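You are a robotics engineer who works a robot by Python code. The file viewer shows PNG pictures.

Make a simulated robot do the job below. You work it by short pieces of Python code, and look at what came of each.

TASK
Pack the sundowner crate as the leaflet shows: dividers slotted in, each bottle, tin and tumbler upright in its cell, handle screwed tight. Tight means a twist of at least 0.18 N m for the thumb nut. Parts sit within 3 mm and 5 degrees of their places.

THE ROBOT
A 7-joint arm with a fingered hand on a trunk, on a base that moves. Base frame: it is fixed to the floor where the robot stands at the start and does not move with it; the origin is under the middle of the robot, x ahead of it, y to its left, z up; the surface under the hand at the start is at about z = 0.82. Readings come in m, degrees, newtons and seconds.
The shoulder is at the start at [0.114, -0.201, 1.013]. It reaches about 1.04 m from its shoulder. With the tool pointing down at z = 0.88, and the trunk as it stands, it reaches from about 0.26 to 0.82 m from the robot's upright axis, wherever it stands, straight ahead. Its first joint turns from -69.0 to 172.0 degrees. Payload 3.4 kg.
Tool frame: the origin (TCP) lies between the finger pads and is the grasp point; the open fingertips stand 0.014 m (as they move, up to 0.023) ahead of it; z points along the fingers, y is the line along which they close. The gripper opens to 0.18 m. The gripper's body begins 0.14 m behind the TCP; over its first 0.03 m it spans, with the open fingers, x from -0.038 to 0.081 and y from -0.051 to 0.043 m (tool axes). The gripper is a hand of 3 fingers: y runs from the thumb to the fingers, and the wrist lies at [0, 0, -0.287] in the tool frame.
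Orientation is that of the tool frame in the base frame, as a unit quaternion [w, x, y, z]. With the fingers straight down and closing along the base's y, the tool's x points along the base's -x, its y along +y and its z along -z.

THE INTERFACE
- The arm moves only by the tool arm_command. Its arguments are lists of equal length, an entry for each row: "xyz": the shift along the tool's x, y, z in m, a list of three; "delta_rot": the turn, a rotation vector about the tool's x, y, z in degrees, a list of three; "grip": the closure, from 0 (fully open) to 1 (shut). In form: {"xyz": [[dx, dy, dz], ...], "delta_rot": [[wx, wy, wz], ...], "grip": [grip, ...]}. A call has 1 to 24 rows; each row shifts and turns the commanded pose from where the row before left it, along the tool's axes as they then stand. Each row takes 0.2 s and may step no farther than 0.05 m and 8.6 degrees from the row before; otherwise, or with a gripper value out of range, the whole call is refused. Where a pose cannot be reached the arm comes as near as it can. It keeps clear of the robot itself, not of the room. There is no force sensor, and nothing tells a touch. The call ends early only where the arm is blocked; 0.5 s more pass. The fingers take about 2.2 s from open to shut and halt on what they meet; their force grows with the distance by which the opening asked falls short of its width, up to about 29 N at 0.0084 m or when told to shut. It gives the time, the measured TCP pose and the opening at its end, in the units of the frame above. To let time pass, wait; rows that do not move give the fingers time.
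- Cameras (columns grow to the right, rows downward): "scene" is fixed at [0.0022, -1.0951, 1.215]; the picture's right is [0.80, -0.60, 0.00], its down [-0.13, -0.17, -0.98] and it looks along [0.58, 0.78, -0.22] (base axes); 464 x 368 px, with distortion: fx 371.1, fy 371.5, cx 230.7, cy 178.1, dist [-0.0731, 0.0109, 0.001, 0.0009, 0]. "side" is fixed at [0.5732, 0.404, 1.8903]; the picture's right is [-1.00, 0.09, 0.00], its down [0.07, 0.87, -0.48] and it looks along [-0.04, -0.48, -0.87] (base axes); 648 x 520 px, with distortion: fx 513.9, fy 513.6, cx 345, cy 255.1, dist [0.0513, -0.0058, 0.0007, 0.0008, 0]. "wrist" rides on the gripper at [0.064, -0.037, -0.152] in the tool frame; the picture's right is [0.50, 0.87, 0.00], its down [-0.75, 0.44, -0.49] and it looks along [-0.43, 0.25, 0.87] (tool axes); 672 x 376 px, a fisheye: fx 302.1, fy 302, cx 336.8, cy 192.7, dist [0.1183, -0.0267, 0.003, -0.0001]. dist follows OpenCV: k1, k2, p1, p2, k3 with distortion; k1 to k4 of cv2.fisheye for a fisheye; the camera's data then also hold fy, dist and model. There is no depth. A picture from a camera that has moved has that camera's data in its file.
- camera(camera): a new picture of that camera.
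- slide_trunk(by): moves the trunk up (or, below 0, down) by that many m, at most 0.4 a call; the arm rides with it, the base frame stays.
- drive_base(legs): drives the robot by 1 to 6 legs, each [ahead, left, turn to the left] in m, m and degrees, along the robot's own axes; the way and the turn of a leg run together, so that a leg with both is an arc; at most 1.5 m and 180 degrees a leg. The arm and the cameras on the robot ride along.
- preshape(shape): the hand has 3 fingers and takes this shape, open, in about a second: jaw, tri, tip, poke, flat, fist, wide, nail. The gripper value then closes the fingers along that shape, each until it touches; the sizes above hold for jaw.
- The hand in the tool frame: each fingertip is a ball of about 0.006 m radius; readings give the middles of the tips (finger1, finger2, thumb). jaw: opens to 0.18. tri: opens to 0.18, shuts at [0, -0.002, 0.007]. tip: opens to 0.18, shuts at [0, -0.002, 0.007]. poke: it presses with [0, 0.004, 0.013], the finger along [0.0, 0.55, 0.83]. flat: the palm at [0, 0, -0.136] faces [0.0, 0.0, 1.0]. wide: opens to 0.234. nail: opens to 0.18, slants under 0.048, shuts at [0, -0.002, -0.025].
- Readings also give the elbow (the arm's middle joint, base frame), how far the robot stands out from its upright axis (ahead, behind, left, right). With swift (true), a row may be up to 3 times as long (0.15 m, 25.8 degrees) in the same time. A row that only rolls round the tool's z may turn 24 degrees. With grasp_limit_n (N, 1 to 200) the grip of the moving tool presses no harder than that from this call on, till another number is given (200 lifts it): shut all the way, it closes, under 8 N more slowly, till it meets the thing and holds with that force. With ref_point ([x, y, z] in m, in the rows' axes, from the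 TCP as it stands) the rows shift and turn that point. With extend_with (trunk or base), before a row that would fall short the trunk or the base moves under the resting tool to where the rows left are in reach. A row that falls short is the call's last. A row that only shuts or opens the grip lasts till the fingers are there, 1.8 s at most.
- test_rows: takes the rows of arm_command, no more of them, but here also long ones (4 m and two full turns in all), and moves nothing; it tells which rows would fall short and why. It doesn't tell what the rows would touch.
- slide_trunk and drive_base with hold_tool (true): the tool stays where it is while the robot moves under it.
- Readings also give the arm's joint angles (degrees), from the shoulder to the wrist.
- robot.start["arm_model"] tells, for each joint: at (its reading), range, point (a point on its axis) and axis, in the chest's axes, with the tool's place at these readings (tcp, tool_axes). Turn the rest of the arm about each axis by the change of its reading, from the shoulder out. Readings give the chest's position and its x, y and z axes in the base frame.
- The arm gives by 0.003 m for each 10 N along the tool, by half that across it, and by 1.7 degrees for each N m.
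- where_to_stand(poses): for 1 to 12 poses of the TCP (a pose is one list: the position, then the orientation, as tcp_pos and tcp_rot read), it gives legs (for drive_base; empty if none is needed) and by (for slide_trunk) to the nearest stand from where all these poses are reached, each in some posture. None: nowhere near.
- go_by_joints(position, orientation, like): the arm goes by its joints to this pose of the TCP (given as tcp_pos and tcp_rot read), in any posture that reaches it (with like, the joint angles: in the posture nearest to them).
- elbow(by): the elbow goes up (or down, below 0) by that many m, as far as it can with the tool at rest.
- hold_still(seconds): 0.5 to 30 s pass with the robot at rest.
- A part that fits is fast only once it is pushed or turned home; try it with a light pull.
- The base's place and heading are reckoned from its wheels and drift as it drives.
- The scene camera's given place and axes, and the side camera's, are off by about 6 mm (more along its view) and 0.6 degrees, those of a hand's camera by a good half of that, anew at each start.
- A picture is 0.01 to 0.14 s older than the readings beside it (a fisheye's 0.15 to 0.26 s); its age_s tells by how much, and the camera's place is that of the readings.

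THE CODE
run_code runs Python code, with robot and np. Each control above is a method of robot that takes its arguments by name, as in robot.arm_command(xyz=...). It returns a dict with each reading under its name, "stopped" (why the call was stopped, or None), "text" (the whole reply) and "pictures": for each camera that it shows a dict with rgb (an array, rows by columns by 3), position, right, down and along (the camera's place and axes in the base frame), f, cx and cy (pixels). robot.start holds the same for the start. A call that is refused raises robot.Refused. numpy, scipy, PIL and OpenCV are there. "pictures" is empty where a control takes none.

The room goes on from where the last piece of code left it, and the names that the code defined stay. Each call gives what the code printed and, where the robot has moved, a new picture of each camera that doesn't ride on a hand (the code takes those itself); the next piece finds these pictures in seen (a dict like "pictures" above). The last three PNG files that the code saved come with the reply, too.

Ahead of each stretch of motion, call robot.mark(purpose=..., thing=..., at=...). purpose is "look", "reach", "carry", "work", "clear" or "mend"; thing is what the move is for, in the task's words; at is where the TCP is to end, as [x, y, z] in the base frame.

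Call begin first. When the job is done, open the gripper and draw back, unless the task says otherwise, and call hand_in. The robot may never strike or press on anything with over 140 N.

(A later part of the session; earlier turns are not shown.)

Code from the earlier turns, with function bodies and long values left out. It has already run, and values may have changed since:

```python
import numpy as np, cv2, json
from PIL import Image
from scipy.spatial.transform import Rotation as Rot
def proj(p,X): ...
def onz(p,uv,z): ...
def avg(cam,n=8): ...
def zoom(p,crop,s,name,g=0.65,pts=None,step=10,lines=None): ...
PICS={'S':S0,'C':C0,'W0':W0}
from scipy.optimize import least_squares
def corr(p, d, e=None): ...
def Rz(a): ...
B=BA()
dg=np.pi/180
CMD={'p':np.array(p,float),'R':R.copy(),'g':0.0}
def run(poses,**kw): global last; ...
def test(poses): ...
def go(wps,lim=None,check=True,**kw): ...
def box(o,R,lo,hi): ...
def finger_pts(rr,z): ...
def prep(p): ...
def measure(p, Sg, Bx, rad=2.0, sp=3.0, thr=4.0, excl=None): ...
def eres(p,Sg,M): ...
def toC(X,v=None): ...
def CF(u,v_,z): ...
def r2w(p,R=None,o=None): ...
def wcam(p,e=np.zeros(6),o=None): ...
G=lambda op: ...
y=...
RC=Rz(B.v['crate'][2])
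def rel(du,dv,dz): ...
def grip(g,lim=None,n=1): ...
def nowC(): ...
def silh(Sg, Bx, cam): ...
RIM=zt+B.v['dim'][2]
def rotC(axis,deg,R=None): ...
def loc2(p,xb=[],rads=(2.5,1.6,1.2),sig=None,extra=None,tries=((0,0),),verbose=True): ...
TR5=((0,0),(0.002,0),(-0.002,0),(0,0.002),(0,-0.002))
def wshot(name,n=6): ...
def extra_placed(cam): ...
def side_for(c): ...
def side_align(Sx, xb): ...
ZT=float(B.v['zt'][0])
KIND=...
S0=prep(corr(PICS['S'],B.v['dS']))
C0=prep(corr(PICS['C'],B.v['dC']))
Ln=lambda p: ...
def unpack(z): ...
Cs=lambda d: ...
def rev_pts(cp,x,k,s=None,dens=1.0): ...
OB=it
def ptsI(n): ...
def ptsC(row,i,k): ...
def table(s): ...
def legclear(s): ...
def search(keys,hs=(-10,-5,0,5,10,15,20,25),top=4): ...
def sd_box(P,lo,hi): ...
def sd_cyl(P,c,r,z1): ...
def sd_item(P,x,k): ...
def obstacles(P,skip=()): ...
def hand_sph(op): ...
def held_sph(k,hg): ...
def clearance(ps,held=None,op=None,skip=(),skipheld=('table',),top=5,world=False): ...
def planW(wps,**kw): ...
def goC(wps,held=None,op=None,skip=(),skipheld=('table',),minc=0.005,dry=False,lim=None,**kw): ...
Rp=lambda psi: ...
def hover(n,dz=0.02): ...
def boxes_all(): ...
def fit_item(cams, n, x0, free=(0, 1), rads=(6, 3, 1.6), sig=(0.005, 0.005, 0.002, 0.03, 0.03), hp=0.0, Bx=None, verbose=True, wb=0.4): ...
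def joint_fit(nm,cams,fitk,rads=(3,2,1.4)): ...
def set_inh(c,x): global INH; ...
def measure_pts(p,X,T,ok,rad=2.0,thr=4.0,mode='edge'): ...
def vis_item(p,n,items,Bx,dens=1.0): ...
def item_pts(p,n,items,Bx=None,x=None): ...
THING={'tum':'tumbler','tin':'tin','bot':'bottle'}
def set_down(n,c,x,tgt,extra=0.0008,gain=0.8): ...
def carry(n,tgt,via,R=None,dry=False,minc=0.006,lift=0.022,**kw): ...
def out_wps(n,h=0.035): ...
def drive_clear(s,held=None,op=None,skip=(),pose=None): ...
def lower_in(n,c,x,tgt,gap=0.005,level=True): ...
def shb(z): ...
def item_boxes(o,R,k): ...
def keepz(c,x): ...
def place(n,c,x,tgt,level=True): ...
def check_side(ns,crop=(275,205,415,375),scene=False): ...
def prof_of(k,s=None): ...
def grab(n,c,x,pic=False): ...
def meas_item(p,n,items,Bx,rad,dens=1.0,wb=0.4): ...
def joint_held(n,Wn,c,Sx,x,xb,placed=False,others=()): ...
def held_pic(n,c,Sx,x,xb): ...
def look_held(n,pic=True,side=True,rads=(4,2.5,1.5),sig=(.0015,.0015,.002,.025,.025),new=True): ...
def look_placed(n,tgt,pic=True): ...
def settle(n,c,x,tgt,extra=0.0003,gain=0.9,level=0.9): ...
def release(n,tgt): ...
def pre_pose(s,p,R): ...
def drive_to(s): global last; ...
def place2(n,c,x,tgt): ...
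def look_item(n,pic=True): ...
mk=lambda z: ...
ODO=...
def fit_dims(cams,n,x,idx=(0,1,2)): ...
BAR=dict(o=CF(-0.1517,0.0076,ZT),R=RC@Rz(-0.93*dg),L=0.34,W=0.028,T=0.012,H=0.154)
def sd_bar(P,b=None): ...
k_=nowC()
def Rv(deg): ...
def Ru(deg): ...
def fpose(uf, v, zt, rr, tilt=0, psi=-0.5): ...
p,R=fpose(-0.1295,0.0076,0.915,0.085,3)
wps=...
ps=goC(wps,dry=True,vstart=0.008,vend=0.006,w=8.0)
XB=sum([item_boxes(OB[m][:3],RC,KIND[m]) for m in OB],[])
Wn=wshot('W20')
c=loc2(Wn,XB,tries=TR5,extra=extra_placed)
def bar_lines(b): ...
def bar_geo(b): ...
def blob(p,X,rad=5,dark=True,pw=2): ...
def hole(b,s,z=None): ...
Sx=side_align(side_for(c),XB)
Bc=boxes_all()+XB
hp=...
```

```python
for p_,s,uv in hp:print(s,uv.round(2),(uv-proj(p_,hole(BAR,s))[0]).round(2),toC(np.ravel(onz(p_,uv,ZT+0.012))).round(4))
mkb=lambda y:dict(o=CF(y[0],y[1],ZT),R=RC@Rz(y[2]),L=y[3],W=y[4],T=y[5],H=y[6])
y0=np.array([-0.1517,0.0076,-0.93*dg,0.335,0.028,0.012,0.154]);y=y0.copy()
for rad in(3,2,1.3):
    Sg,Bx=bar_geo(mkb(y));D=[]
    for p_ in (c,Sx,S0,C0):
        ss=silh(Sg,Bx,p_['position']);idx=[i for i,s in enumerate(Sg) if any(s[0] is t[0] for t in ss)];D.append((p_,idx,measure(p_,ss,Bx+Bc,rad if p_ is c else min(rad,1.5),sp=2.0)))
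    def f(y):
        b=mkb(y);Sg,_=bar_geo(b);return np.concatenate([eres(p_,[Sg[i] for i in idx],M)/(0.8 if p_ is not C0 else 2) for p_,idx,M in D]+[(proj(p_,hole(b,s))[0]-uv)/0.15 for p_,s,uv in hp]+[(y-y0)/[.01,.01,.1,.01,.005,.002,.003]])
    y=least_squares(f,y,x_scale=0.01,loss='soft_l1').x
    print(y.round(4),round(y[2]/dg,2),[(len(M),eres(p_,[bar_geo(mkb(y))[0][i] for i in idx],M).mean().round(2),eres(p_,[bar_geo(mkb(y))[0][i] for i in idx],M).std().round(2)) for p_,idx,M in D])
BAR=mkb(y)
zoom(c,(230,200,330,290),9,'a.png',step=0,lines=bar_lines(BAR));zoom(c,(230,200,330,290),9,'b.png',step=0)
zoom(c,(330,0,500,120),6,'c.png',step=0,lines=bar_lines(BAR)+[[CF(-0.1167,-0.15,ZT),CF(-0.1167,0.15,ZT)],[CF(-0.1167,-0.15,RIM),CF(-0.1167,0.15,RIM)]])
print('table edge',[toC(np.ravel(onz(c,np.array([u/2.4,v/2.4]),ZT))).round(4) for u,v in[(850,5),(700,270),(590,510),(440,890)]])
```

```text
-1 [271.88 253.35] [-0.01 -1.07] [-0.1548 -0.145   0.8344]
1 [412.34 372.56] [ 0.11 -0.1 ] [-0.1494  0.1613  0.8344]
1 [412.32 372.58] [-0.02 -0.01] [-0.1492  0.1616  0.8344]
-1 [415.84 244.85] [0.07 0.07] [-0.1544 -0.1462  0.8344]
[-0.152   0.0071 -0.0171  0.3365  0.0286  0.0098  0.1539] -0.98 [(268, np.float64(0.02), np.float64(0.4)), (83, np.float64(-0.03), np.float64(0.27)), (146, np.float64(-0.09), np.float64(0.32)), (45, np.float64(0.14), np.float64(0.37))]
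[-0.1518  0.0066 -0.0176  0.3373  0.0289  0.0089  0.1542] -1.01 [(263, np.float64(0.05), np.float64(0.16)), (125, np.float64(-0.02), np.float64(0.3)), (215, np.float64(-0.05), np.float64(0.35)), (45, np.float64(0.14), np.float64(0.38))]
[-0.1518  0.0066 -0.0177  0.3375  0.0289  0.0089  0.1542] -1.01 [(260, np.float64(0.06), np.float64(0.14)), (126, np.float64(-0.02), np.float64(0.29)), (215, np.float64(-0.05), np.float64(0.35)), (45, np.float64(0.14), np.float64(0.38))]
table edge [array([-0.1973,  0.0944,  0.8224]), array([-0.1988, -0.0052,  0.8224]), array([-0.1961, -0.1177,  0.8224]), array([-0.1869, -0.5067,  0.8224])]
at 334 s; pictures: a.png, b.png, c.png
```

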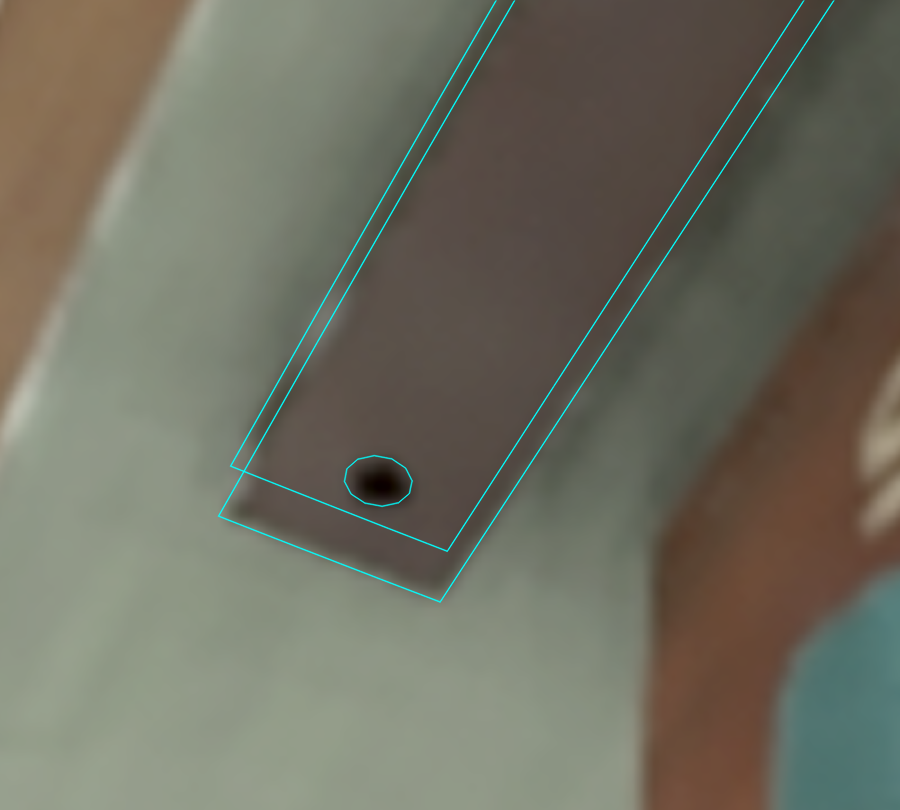

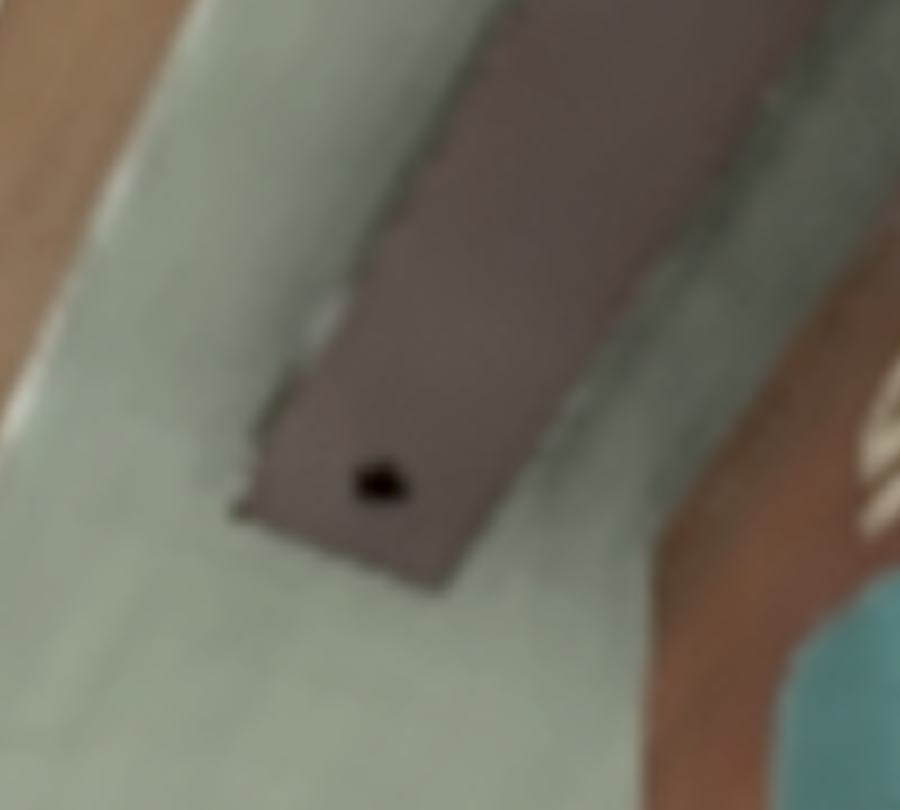

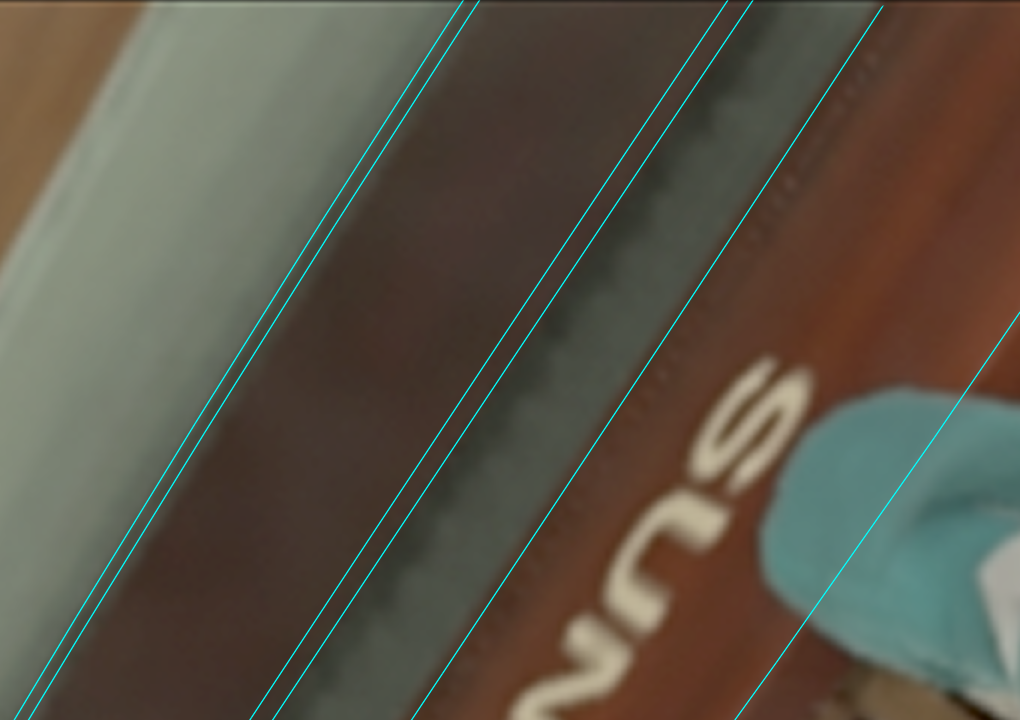

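```python
c17=loc2(PICS['W17'],XB,tries=TR5,extra=extra_placed)
b12=dict(BAR,T=0.012,o=CF(-0.1517,0.0076,ZT))
u,v=proj(c17,hole(b12,1))[0];print(u,v)
A=zoom(c17,(u-30,v-40,u+40,v+30),11,'a.png',step=0,lines=bar_lines(b12),g=0.5);A2=zoom(c17,(u-30,v-40,u+40,v+30),11,'a.png',step=0,g=0.5)
Image.fromarray(np.hstack([A,A2])).save('a.png')
u,v=proj(C0,hole(b12,-1))[0]
A=zoom(C0,(u-25,v-30,u+20,v+15),17,'b.png',step=0,lines=bar_lines(b12),g=0.5);A2=zoom(C0,(u-25,v-30,u+20,v+15),17,'b.png',step=0,g=0.5)
Image.fromarray(np.hstack([A,A2])).save('b.png')
print(list(PICS.keys()))
```

```text
loc n 341 score 195 rms 0.45 e(crate) mm [ 2.   1.  -0.8] deg [ 0.02 -0.1  -0.08]
253.60164700458148 183.45955750816074
['S', 'C', 'W0', 'W1', 'W2', 'W3', 'W4', 'W5', 'W6', 'W7', 'W8', 'W9', 'W10', 'W11', 'W12', 'W13', 'W14', 'W15', 'W16', 'W17', 'W18', 'W20']
at 334 s; pictures: a.png, b.png
```

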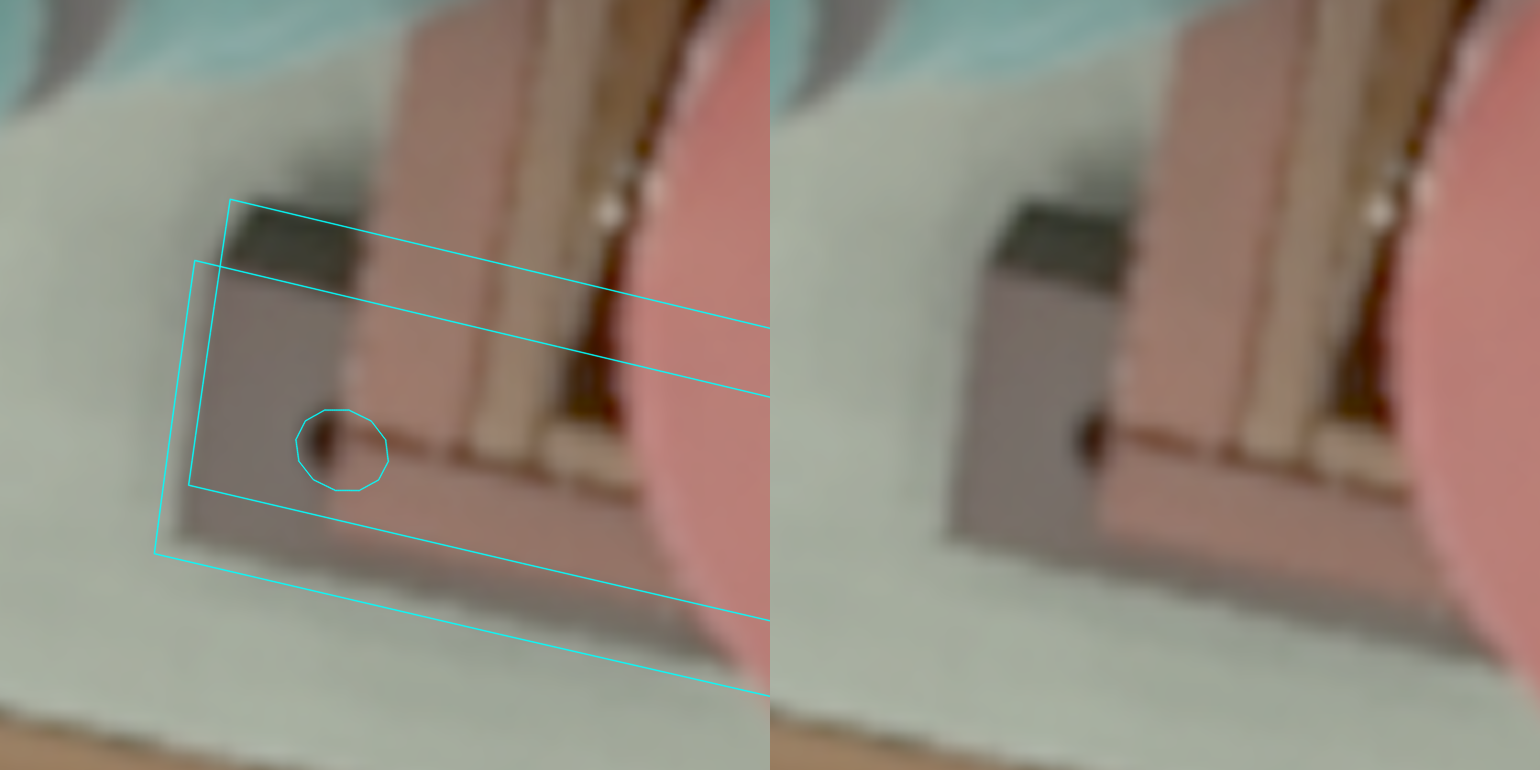

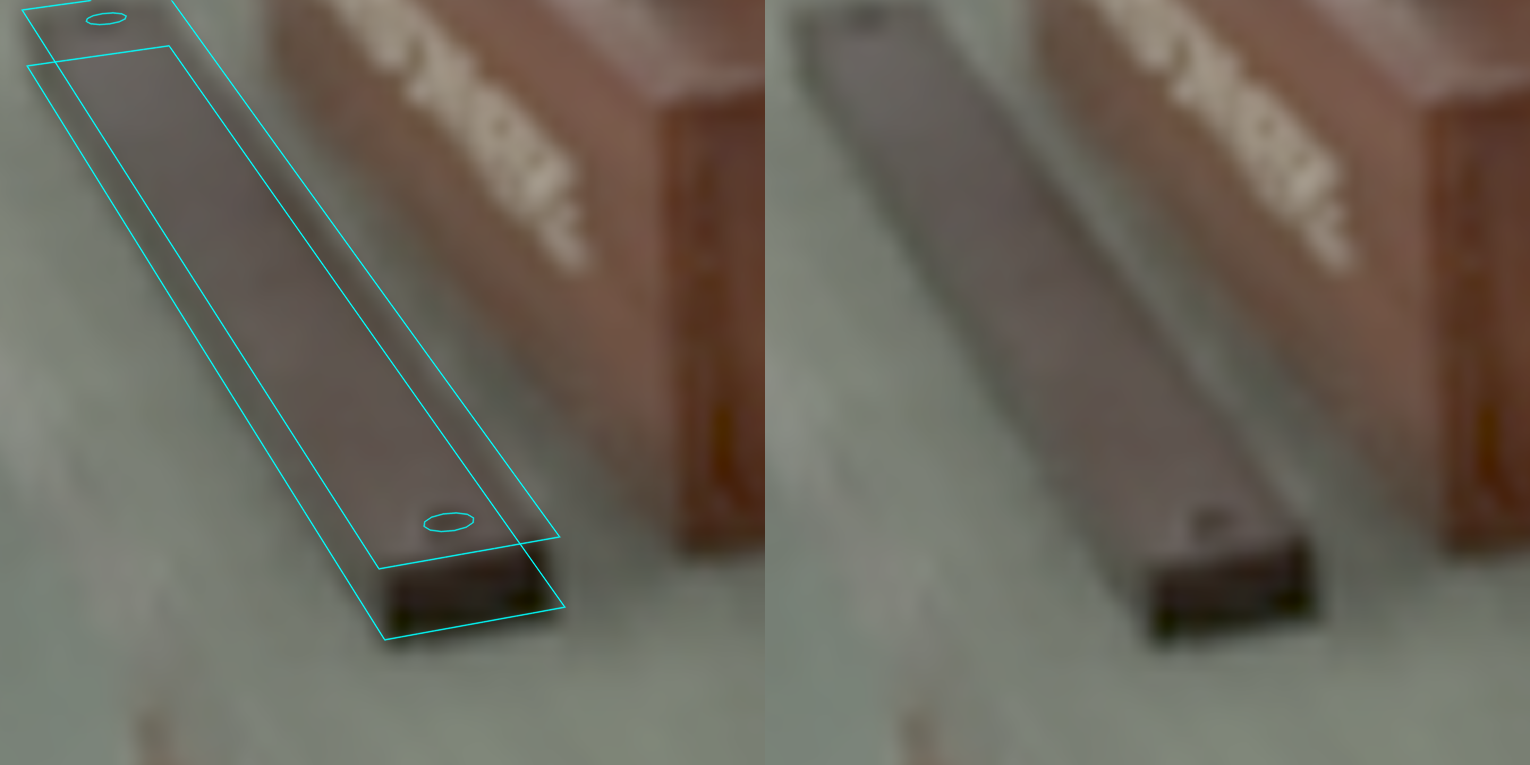

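```python
hp=[(c,-1,blob(c,hole(b12,-1),5)),(Sx,1,blob(Sx,hole(b12,1),3)),(S0,1,blob(S0,hole(b12,1),3)),(S0,-1,blob(S0,hole(b12,-1),3))]
y0=np.array([-0.1517,0.0076,-0.93*dg,0.334,0.0275,0.012,0.154]);y=y0.copy()
for rad in(2,1.5,1.3):
    Sg,Bx=bar_geo(mkb(y));D=[]
    for p_ in (c,c17,Sx,S0):
        idx=[4,5,6,7];ss=[Sg[i] for i in idx];D.append((p_,idx,measure(p_,ss,Bc,rad if p_['model']=='fisheye' else 1.0,sp=2.0)))
    def f(y):
        b=mkb(y);Sg,_=bar_geo(b);return np.concatenate([eres(p_,[Sg[i] for i in idx],M)/(0.8 if p_['model']=='fisheye' else 3) for p_,idx,M in D]+[(proj(p_,hole(b,s))[0]-uv)/0.2 for p_,s,uv in hp]+[(y-y0)/[.01,.01,.1,.01,.005,.00003,.003]])
    y=least_squares(f,y,x_scale=0.01,loss='soft_l1').x
    print(y.round(4),round(y[2]/dg,2),[(len(M),eres(p_,[bar_geo(mkb(y))[0][i] for i in idx],M).std().round(2)) for p_,idx,M in D],[(proj(p_,hole(mkb(y),s))[0]-uv).round(2) for p_,s,uv in hp])
BAR=mkb(y)
tw=c['tcp']+c['tips']@c['R'].T;print('tips now',[toC(t).round(4) for t in tw])
for v_ in (0.08,-0.067):print('bar edge u at',v_,toC(BAR['o'])[0]+BAR['W']/2-(v_-toC(BAR['o'])[1])*np.sin(y[2]))
```

```text
[-0.1517  0.0081 -0.0192  0.334   0.027   0.0119  0.1534] -1.1 [(234, np.float64(0.2)), (90, np.float64(0.54)), (79, np.float64(0.48)), (142, np.float64(0.43))] [array([0.05, 0.12]), array([-0.33,  0.07]), array([-0.19, -0.03]), array([0.12, 0.39])]
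[-0.1517  0.0081 -0.0191  0.334   0.027   0.0118  0.1534] -1.09 [(232, np.float64(0.21)), (90, np.float64(0.47)), (81, np.float64(0.47)), (141, np.float64(0.42))] [array([0.05, 0.11]), array([-0.32,  0.07]), array([-0.19, -0.02]), array([0.11, 0.38])]
[-0.1517  0.0081 -0.019   0.334   0.0269  0.0118  0.1534] -1.09 [(231, np.float64(0.2)), (89, np.float64(0.4)), (81, np.float64(0.47)), (141, np.float64(0.43))] [array([0.06, 0.12]), array([-0.32,  0.07]), array([-0.19, -0.02]), array([0.1 , 0.38])]
tips now [array([-0.1287,  0.0797,  0.9147]), array([-0.1298, -0.0673,  0.9157]), array([-0.2581,  0.0075,  0.9095])]
bar edge u at 0.08 -0.13687237949605957
bar edge u at -0.067 -0.13965886095195593
at 334 s; pictures: none, as the robot has not moved
```

```python
def tipsC(c):return np.array([toC(t) for t in c['tcp']+c['tips']@c['R'].T])
tp=tipsC(c);d=np.array([-0.1288,0.0081,ZT+0.009])-tp[:2].mean(0);print(d)
go([(rel(d[0],d[1],-0.015),None,None,0.008),(rel(*d),None,None,0.016)],vstart=0.005,vend=0.004,blend=0.003)
Wn=wshot('W21');c=loc2(Wn,XB,tries=TR5,extra=extra_placed);print(tipsC(c).round(4),(tipsC(c)[:,2]-ZT).round(4))
zoom(c,(0,0,672,376),2.4,'a.png',step=0,lines=bar_lines(BAR)+[[CF(-0.1167,-0.15,ZT),CF(-0.1167,0.15,ZT)],[CF(-0.1167,-0.15,RIM),CF(-0.1167,0.15,RIM)]])
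```

```text
[ 0.0004  0.0019 -0.0838]
t 336.6 tcp [0.3701, -0.0393, 0.8372] err mm [ 0.7 -2.9  1.2] deg [ 0.05 -0.09  0.29] open 0.156 q [85.1, 34.2, -93.8, 107.0, -101.8, 84.1, -90.5] stopped None
loc n 234 score 160 rms 0.36 e(crate) mm [ 0.4  0.7 -1.8] deg [ 0.01  0.14 -0.18]
[[-0.1272  0.0808  0.8296]
 [-0.1283 -0.0662  0.8308]
 [-0.2566  0.0086  0.8247]] [0.0072 0.0084 0.0023]
at 337 s; pictures: scene, side, a.png
```

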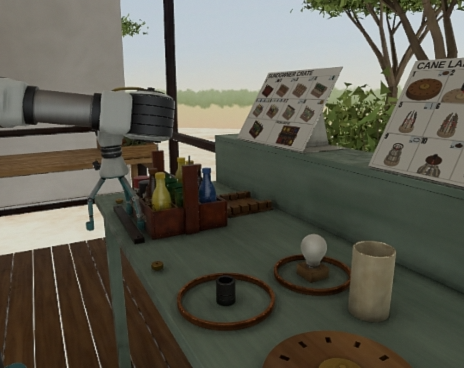

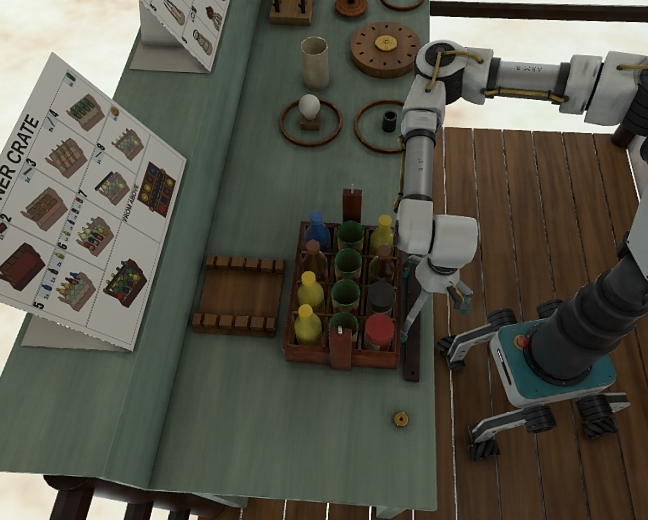

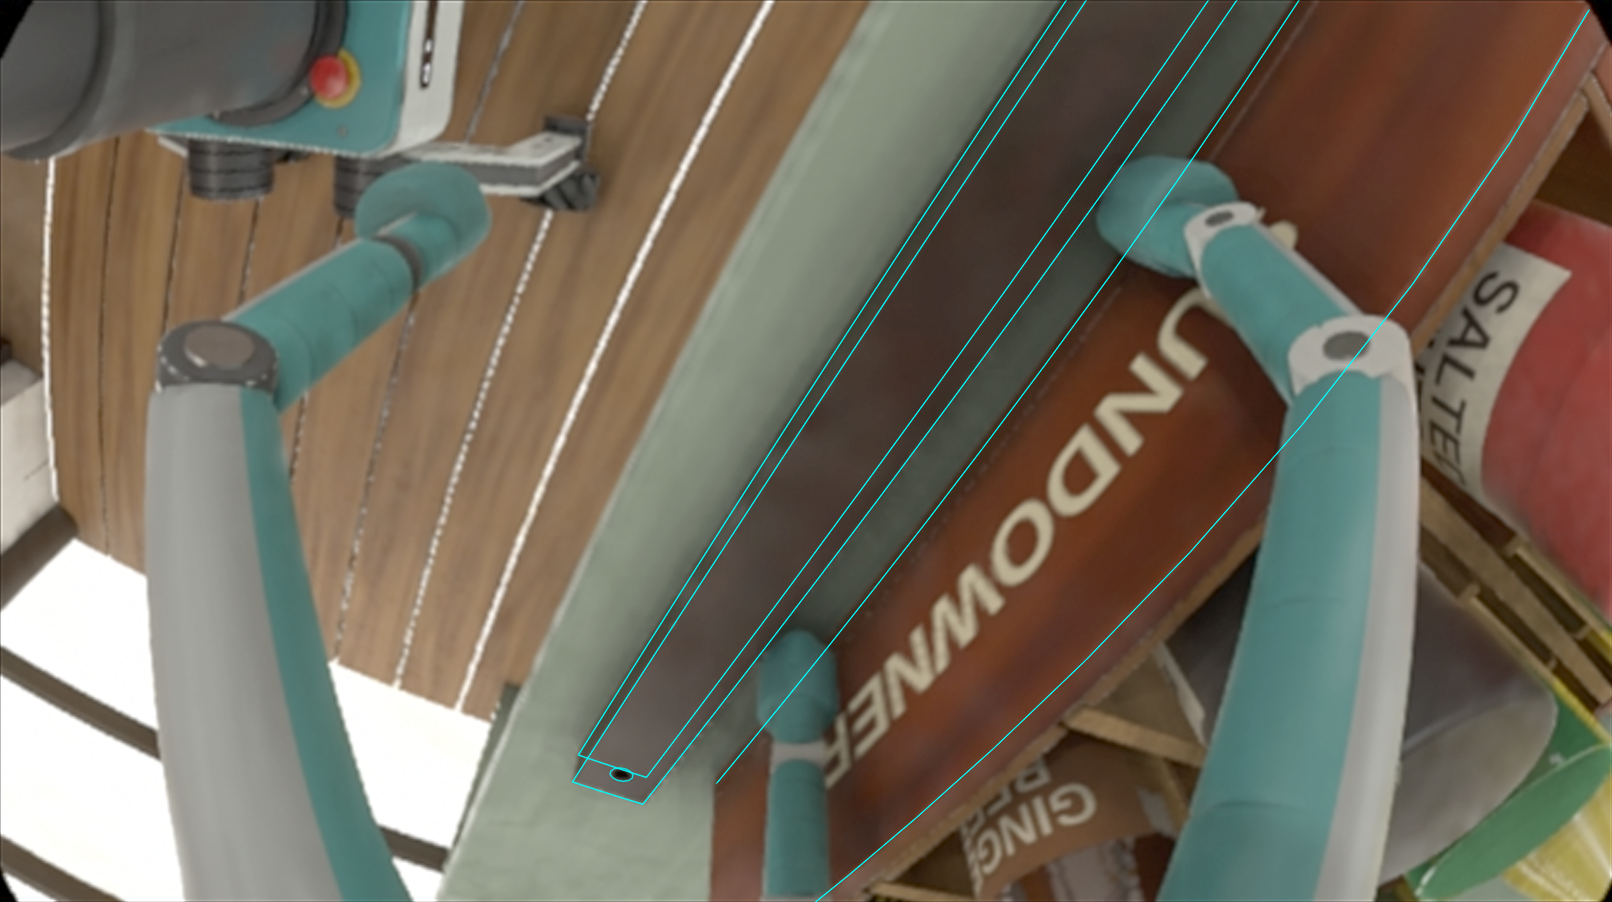

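```python
r0=0.085;F0=CMD['p']+CMD['R']@np.array([0,r0/2,0.007]);R0=CMD['R'].copy();Uv=Rz(-ODO[2])@RC[:,0];ps=[]
for rr in [0.082,0.0775,0.0725,0.0675,0.0625,0.0575,0.0525,0.0475,0.0425,0.038,0.034,0.031,0.0285]:
    s=(r0-rr)/(r0-0.0285);R=rotC([0,1,0],3*min(1,(r0-rr)/0.042),R0);R=rotC([0,0,1],0.5*s,R);Fp=F0-Uv*0.018*s
    ps.append((Fp-R@np.array([0,rr/2,0.007]),R,G(2*rr-0.012)))
print(test(ps)[:40]);clearance(ps,skip=('table',))
run(ps,grasp_limit_n=12)
Wn=wshot('W21');c=loc2(Wn,XB,tries=TR5,extra=extra_placed);print(tipsC(c).round(4),(tipsC(c)[:,2]-ZT).round(4),c['tips'])
bb=dict(BAR,o=CF(tipsC(c)[:2,0].mean()-0.0063-0.0135,0.0081,ZT),R=RC)
zoom(c,(0,0,672,376),2.4,'a.png',step=0,lines=bar_lines(bb)+[[CF(-0.1167,-0.15,ZT),CF(-0.1167,0.15,ZT)]])
```

```text
every row is in reach
fingertips at the 
13 rows; clearance mm: [('hand-crate', 2, 'row12'), ('hand-brL', 20, 'row12'), ('hand-red', 24, 'row5'), ('hand-black', 27, 'row12'), ('hand-yL', 36, 'row4')]
t 340.6 tcp [0.3792, -0.0408, 0.8379] err mm [-0.6 -2.3 -0.3] deg [-0.26 -0.22  0.04] open 0.0449 q [84.9, 34.2, -93.2, 102.9, -98.7, 84.4, -95.2] stopped None
loc n 281 score 184 rms 0.37 e(crate) mm [-0.7 -0.5 -1.4] deg [ 0.02  0.25 -0.23]
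[[-0.1471  0.0327  0.8304]
 [-0.1469 -0.0182  0.8298]
 [-0.1898  0.007   0.83  ]] [0.008  0.0074 0.0076] [[ 0.0256  0.0135  0.0063]
 [-0.0253  0.0138  0.0072]
 [-0.0002 -0.0292  0.0069]]
at 341 s; pictures: scene, side, a.png
```

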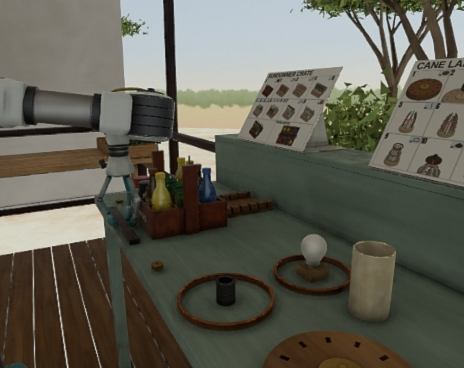

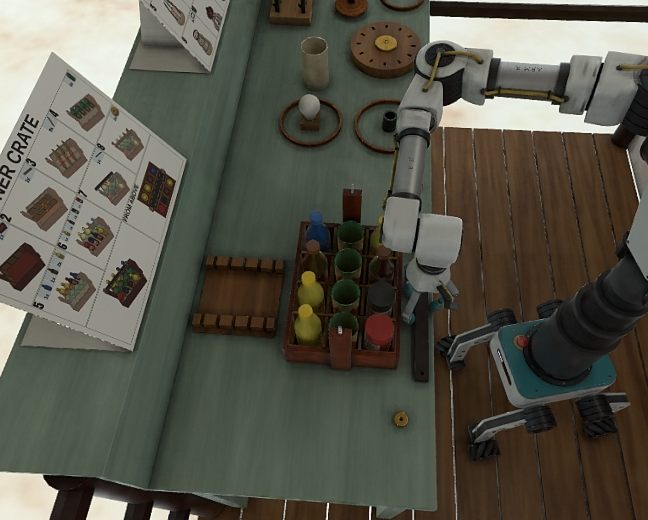

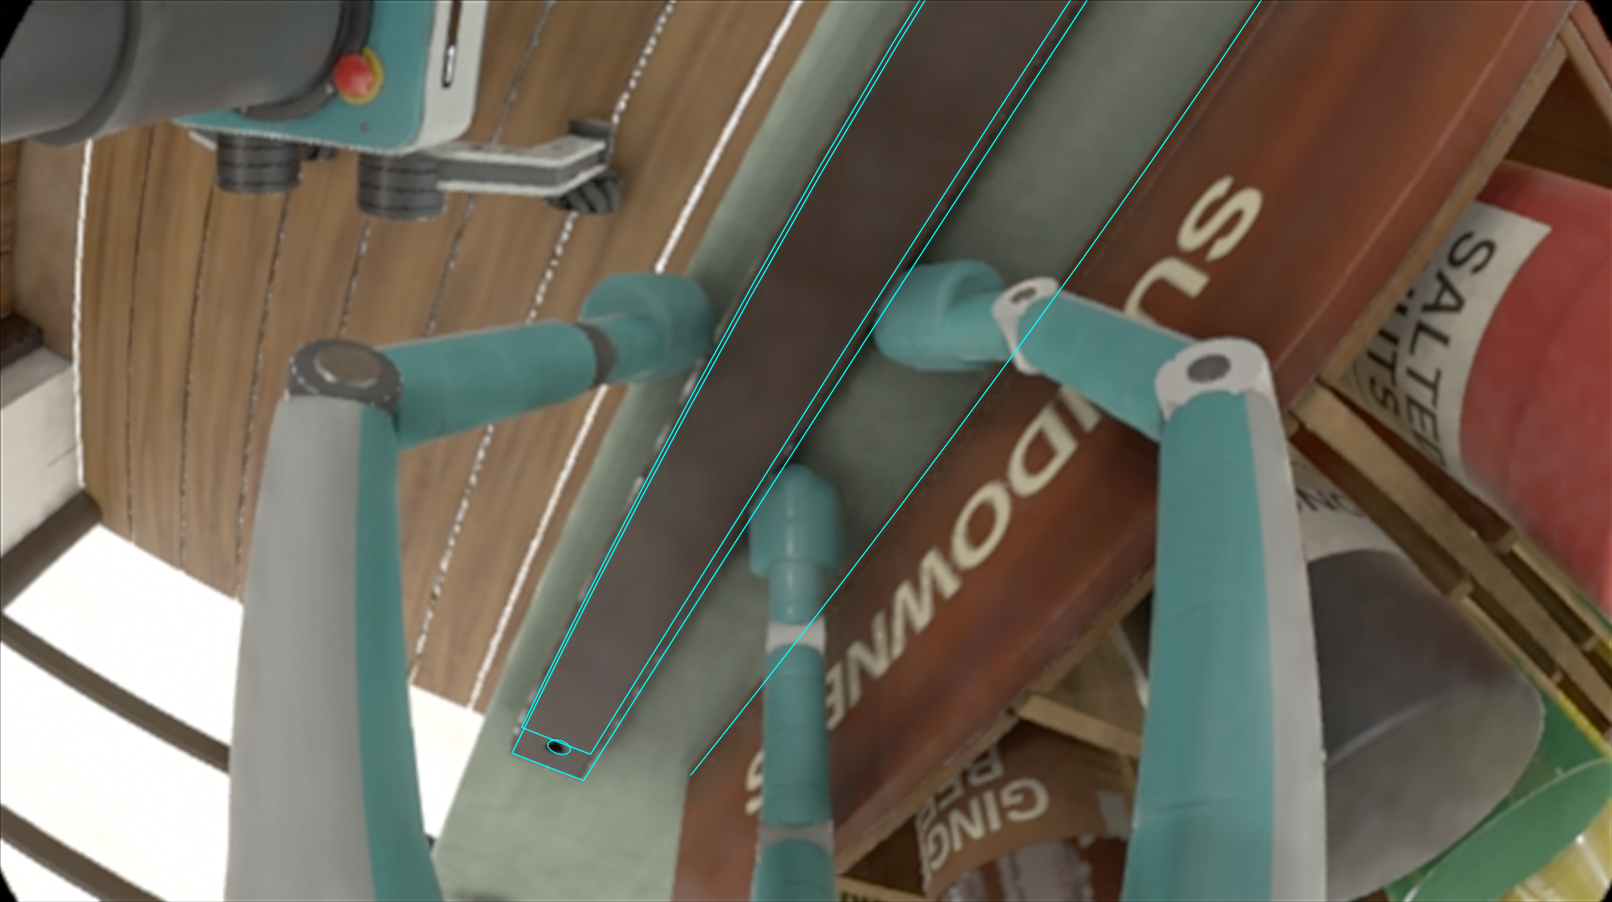

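```python
grip(G(0.030),lim=14,n=1)
Wn=wshot('W21');c=loc2(Wn,XB,tries=TR5,extra=extra_placed);print(tipsC(c).round(4),(tipsC(c)[:,2]-ZT).round(4),c['tips'])
bb=dict(BAR,o=CF((tipsC(c)[:2,0].mean()+tipsC(c)[2,0])/2,0.0081,ZT),R=RC)
zoom(c,(150,0,520,376),2.8,'a.png',step=0,lines=bar_lines(bb))
```

```text
t 342.1 tcp [0.3792, -0.0412, 0.8378] err mm [-0.6 -2.7 -0.4] deg [-0.26 -0.22  0.04] open 0.0325 q [84.8, 34.3, -93.2, 103.0, -98.8, 84.4, -95.2] stopped None
loc n 265 score 169 rms 0.4 e(crate) mm [-0.4 -0.2 -1.7] deg [-0.    0.27 -0.24]
[[-0.151   0.0152  0.8318]
 [-0.1509 -0.0005  0.8328]
 [-0.1866  0.0067  0.8301]] [0.0094 0.0104 0.0077] [[ 0.0083  0.0092  0.0046]
 [-0.0074  0.0094  0.0036]
 [-0.0003 -0.0263  0.0063]]
at 342 s; pictures: scene, side, a.png
```

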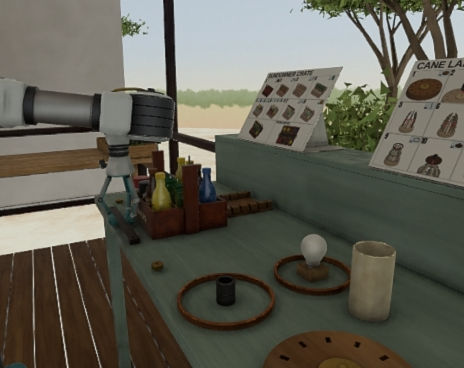

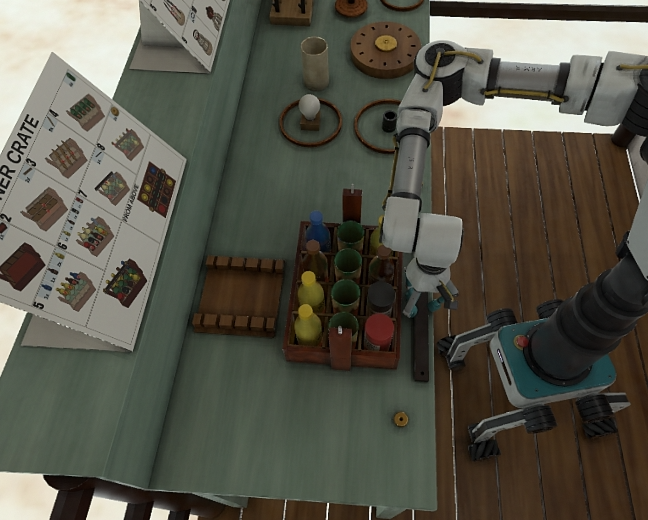

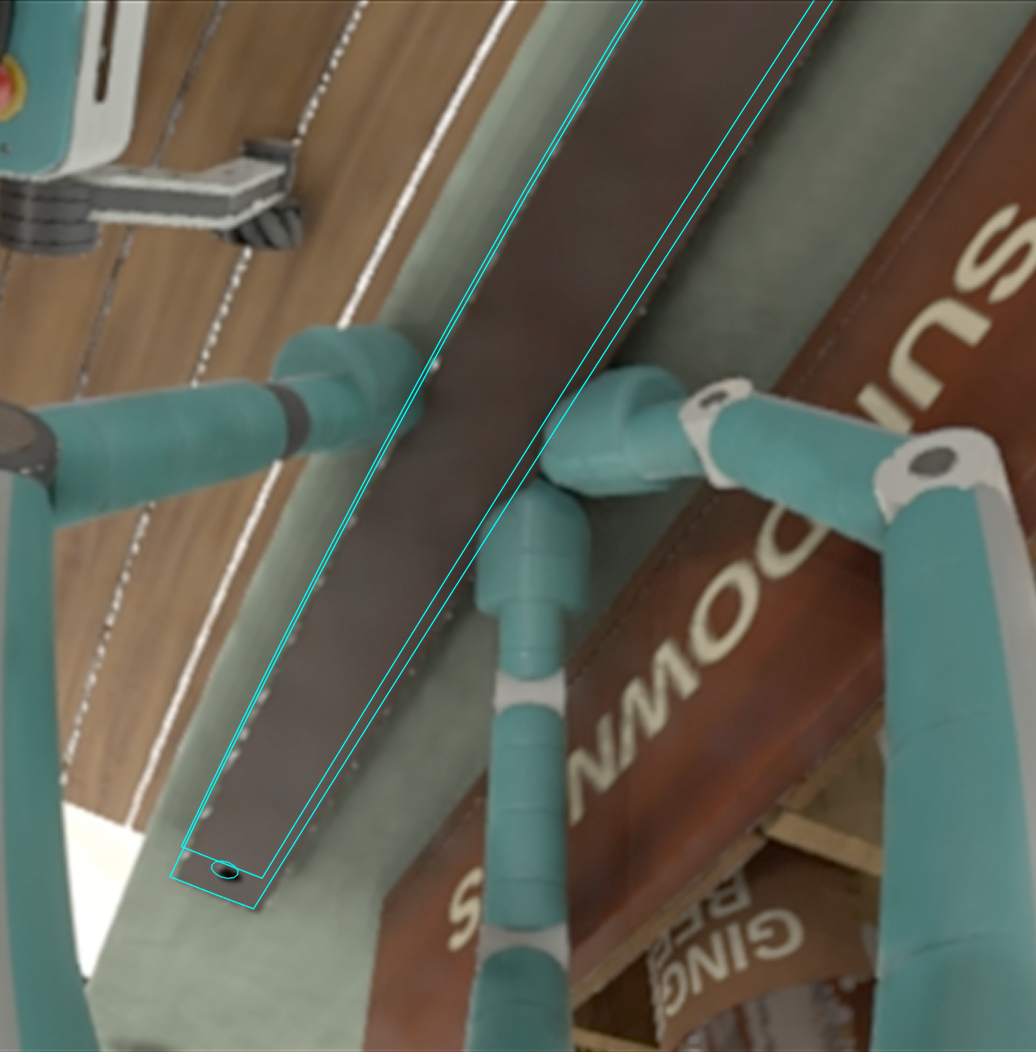

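```python
robot.mark(purpose='carry',thing='handle bar',at=[float(a) for a in CF(0.008,0,1.034)])
go([(rel(0,0,0.03),None,None,0.01)],vstart=0.004,vend=0.005)
def bar_from(b,y):
    return dict(b,o=b['o']+RC@y[:3],R=Rot.from_rotvec(RC@y[3:6]).as_matrix()@b['R'])
def bar_str(b):
    a=Rot.from_matrix(RC.T@b['R']).as_rotvec()/dg
    return 'o %s pitch(u) %.2f roll(v) %.2f yaw %.2f holes(bottom) R %s L %s'%(toC(b['o']).round(4),*a,toC(hole(b,-1,0)).round(4),toC(hole(b,1,0)).round(4))
def fit_bar(b,views,holes,rads=(4,2.5,1.5),sig=(.004,.004,.004,3*dg,5*dg,2*dg),verbose=True,hs=0.2):
    y=np.zeros(6);Bc=boxes_all()+XB
    for rad in rads:
        bb=bar_from(b,y);Sg,Bx=bar_geo(bb);D=[]
        for p_,w_,mode in views:
            if mode=='top':idx=[4,5,6,7]
            else:ss=silh(Sg,Bx,p_['position']);idx=[i for i,s in enumerate(Sg) if any(s[0] is t[0] for t in ss)]
            D.append((p_,idx,measure(p_,[Sg[i] for i in idx],Bc,rad if p_['model']=='fisheye' else min(rad*0.6,1.5),sp=2.0),w_))
        hp=[(p_,s,blob(p_,hole(bb,s),r_)) for p_,s,r_ in holes]
        def f(y):
            bb=bar_from(b,y);Sg,_=bar_geo(bb)
            return np.concatenate([eres(p_,[Sg[i] for i in idx],M)*w_*np.where(np.array(idx)[M[:,0].astype(int)]%2==1,2.5,1) for p_,idx,M,w_ in D]+[(proj(p_,hole(bb,s))[0]-uv)/hs for p_,s,uv in hp]+[y/np.array(sig)])
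        r=least_squares(f,y,x_scale=0.01,loss='soft_l1');y=r.x
    bb=bar_from(b,y)
    if verbose:print(bar_str(bb),[(len(M),round(float(eres(p_,[bar_geo(bb)[0][i] for i in idx],M).std()),2)) for p_,idx,M,w_ in D],[(proj(p_,hole(bb,s))[0]-uv).round(2).tolist() for p_,s,uv in hp])
    return bb
def scene_now():return prep(corr(avg('scene'),B.v['dC']))
Wn=wshot('W22');c=loc2(Wn,XB,tries=TR5,extra=extra_placed);print(tipsC(c).round(4),c['tips'])
Sx=side_align(side_for(c),XB);Cx=scene_now()
tp=tipsC(c);b0=dict(BAR,o=CF((tp[:2,0].mean()+tp[2,0])/2,0.0081,tp[2,2]-0.0065),R=RC)
b1=fit_bar(b0,[(c,0.8,'top'),(Sx,0.5,'sil'),(Cx,0.5,'sil')],[(c,-1,5),(Sx,1,3)])
def bar_pic(b,c,Sx,Cx):
    u,v=proj(c,hole(b,-1))[0];A=zoom(c,(u-30,v-35,u+30,v+25),8,'a.png',step=0,lines=bar_lines(b),g=0.5);A2=zoom(c,(u-30,v-35,u+30,v+25),8,'a.png',step=0,g=0.5)
    u,v=proj(Sx,hole(b,1))[0];B1=zoom(Sx,(u-20,v-22,u+20,v+18),12,'a.png',step=0,lines=bar_lines(b),g=0.5);B2=zoom(Sx,(u-20,v-22,u+20,v+18),12,'a.png',step=0,g=0.5)
    u,v=proj(Cx,hole(b,-1))[0];C1=zoom(Cx,(u-22,v-22,u+18,v+18),12,'a.png',step=0,lines=bar_lines(b),g=0.5);C2=zoom(Cx,(u-22,v-22,u+18,v+18),12,'a.png',step=0,g=0.5)
    cr=lambda a:cv2.resize(a,(480,480))
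    Image.fromarray(np.vstack([np.hstack([cr(A),cr(B1),cr(C1)]),np.hstack([cr(A2),cr(B2),cr(C2)])])).save('a.png')
bar_pic(b1,c,Sx,Cx);zoom(c,(150,0,520,376),2.8,'b.png',step=0,lines=bar_lines(b1))
```

```text
t 343.5 tcp [0.3796, -0.0414, 0.8681] err mm [-0.2 -2.9 -0.1] deg [-0.26 -0.22  0.04] open 0.033 q [87.1, 34.5, -91.6, 104.0, -96.3, 86.8, -94.8] stopped None
loc n 355 score 201 rms 0.48 e(crate) mm [-0.8  0.6 -0.7] deg [ 0.09  0.11 -0.2 ]
[[-0.154   0.0169  0.8627]
 [-0.1538 -0.0019  0.8629]
 [-0.1886  0.0067  0.861 ]] [[ 0.01    0.0077  0.0051]
 [-0.0088  0.008   0.005 ]
 [-0.0003 -0.0268  0.0068]]
side nudge mm [-0.1 -0.1] 0.08 394
o [-0.1708  0.0079  0.8549] pitch(u) -0.66 roll(v) -2.89 yaw 0.12 holes(bottom) R [-0.1705 -0.1455  0.8567] L [-0.1711  0.1613  0.8532] [(334, 0.43), (66, 0.44), (32, 0.46)] [[-0.24, -0.25], [-0.02, 0.32]]
at 344 s; pictures: scene, side, a.png, b.png
```

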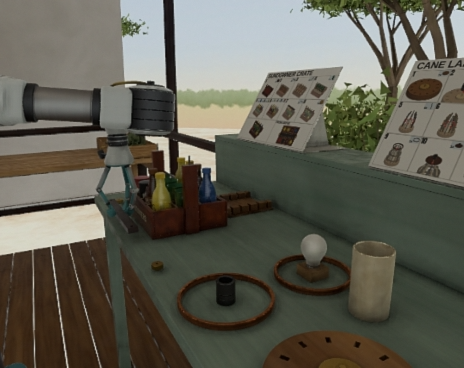

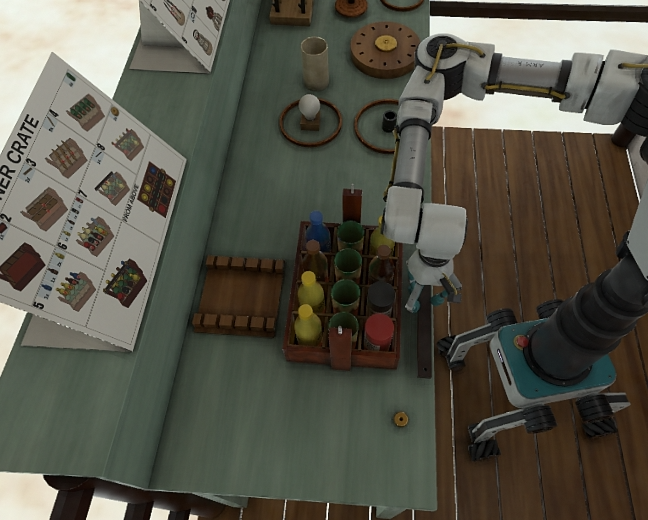

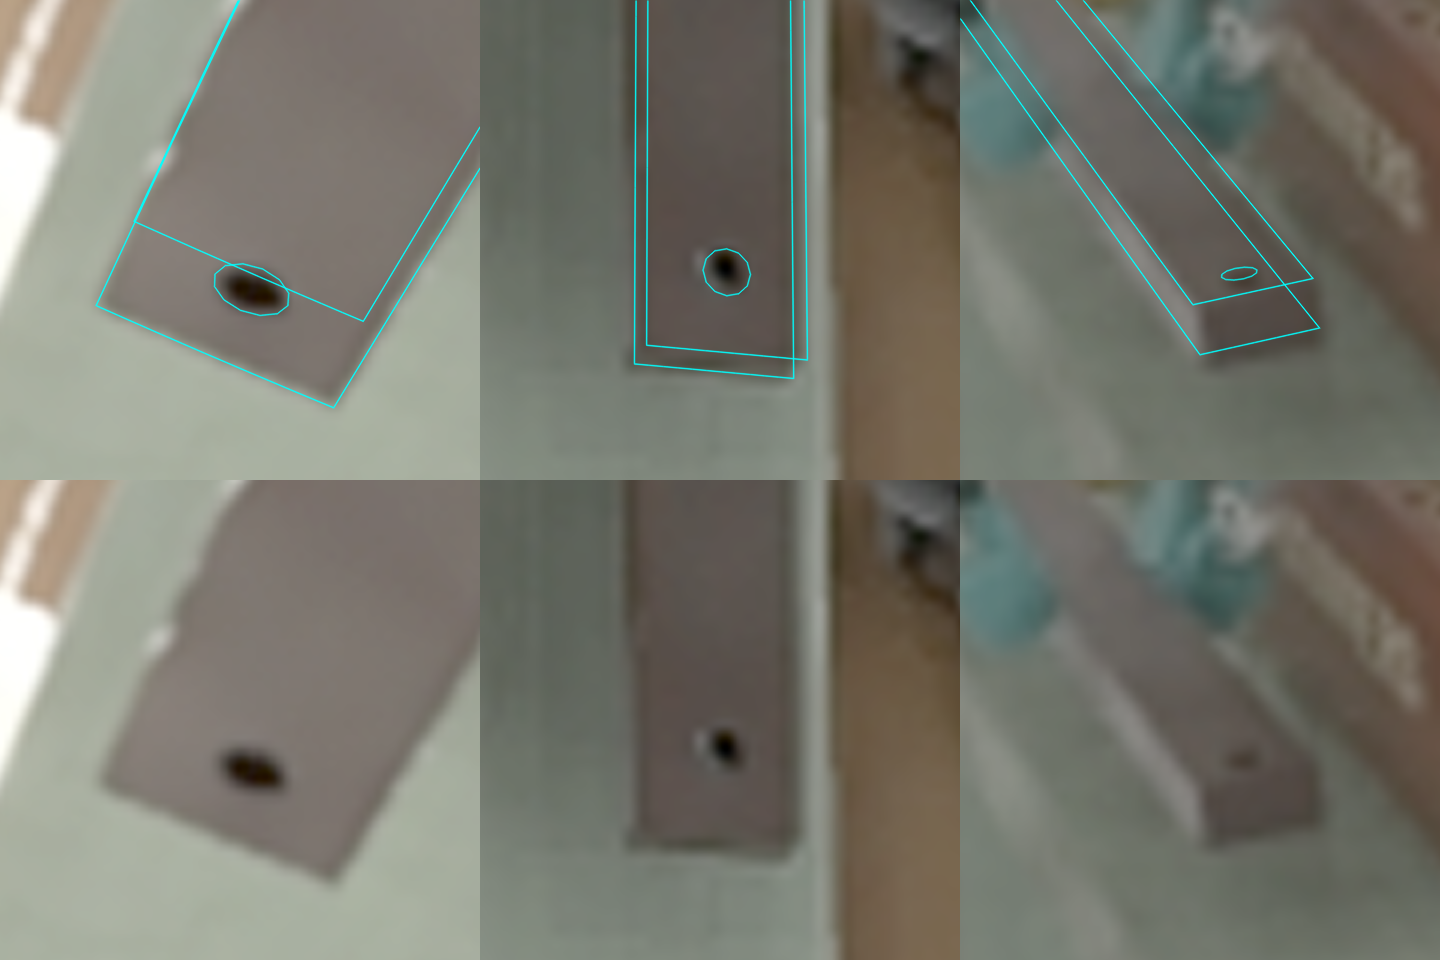

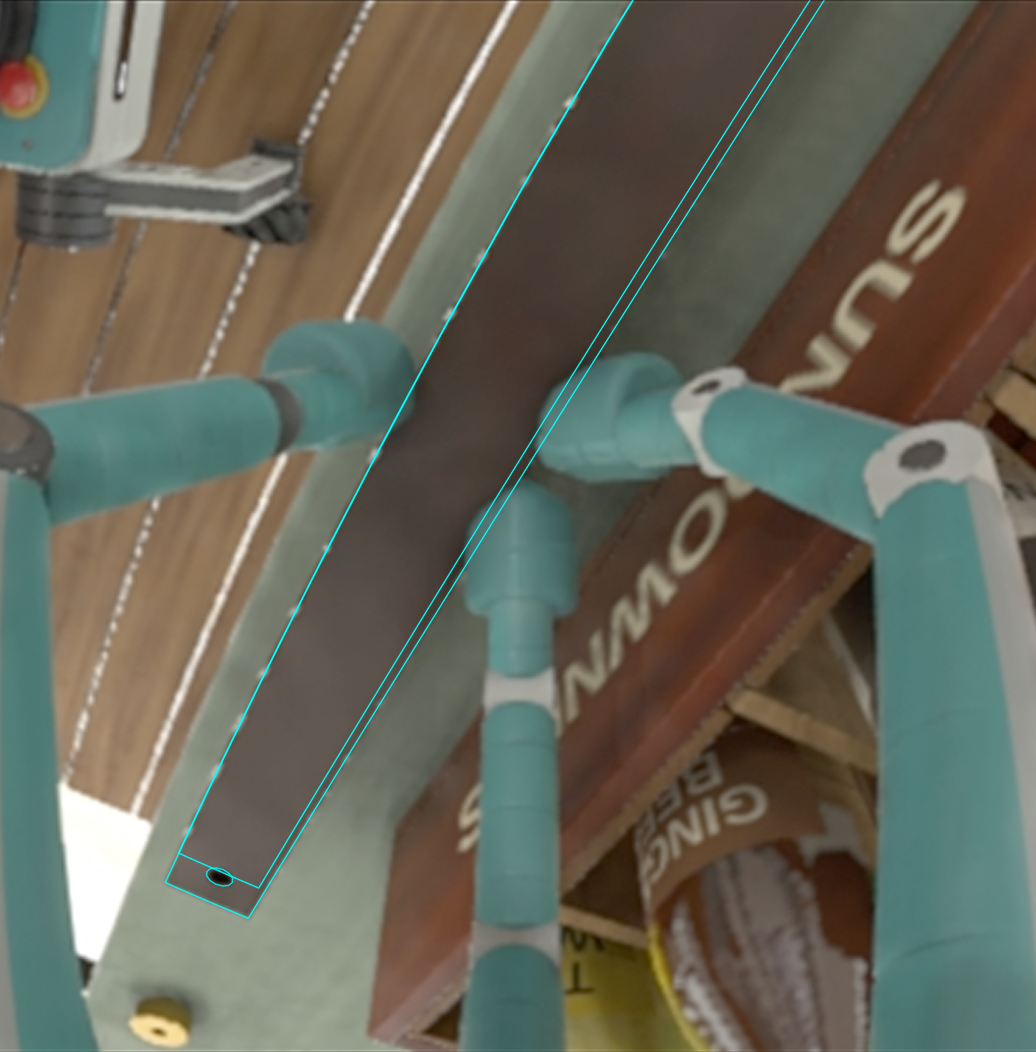

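```python
def stud_lines(s,u=0,v=0.154,r=0.003,z0=1.019,z1=1.045):
    out=[];a=np.linspace(0,2*np.pi,17)
    for z_ in(z0,z1):
        q=[CF(u+r*np.cos(t),s*v+r*np.sin(t),z_) for t in a];out+=[q]
    return out
for k_,p_ in PICS.items():
    if k_[0]!='W':continue
    cc=wcam(p_)
    for s in(1,-1):
        X=CF(0,s*0.154,1.04);uv=proj(cc,X)[0]
        if (X-cc['position'])@cc['along']>0 and 5<uv[0]<667 and 5<uv[1]<371:print(k_,s,uv.round(),round(np.linalg.norm(X-cc['position']),3))
ims=[]
for p_,s,hw in[(Sx,1,14),(Sx,-1,14),(Cx,1,14),(Cx,-1,14)]:
    u,v=proj(p_,CF(0,s*0.154,1.035))[0];u=int(u);v=int(v)
    ims.append(np.vstack([zoom(p_,(u-hw,v-hw,u+hw,v+hw),14,'a.png',step=0,lines=L) for L in(stud_lines(s),None)]))
Image.fromarray(np.hstack(ims)).save('a.png')
```

```text
W0 1 [448. 327.] 0.452
W0 -1 [247. 210.] 0.298
W1 1 [417. 238.] 0.583
W1 -1 [280. 139.] 0.474
W2 -1 [369. 143.] 0.331
W3 1 [492.  53.] 0.238
W3 -1 [293. 314.] 0.349
W4 -1 [167. 287.] 0.369
W10 -1 [172. 348.] 0.125
W13 -1 [511. 345.] 0.139
W18 1 [123.  14.] 0.234
W18 -1 [553. 133.] 0.257
at 344 s; pictures: a.png
```

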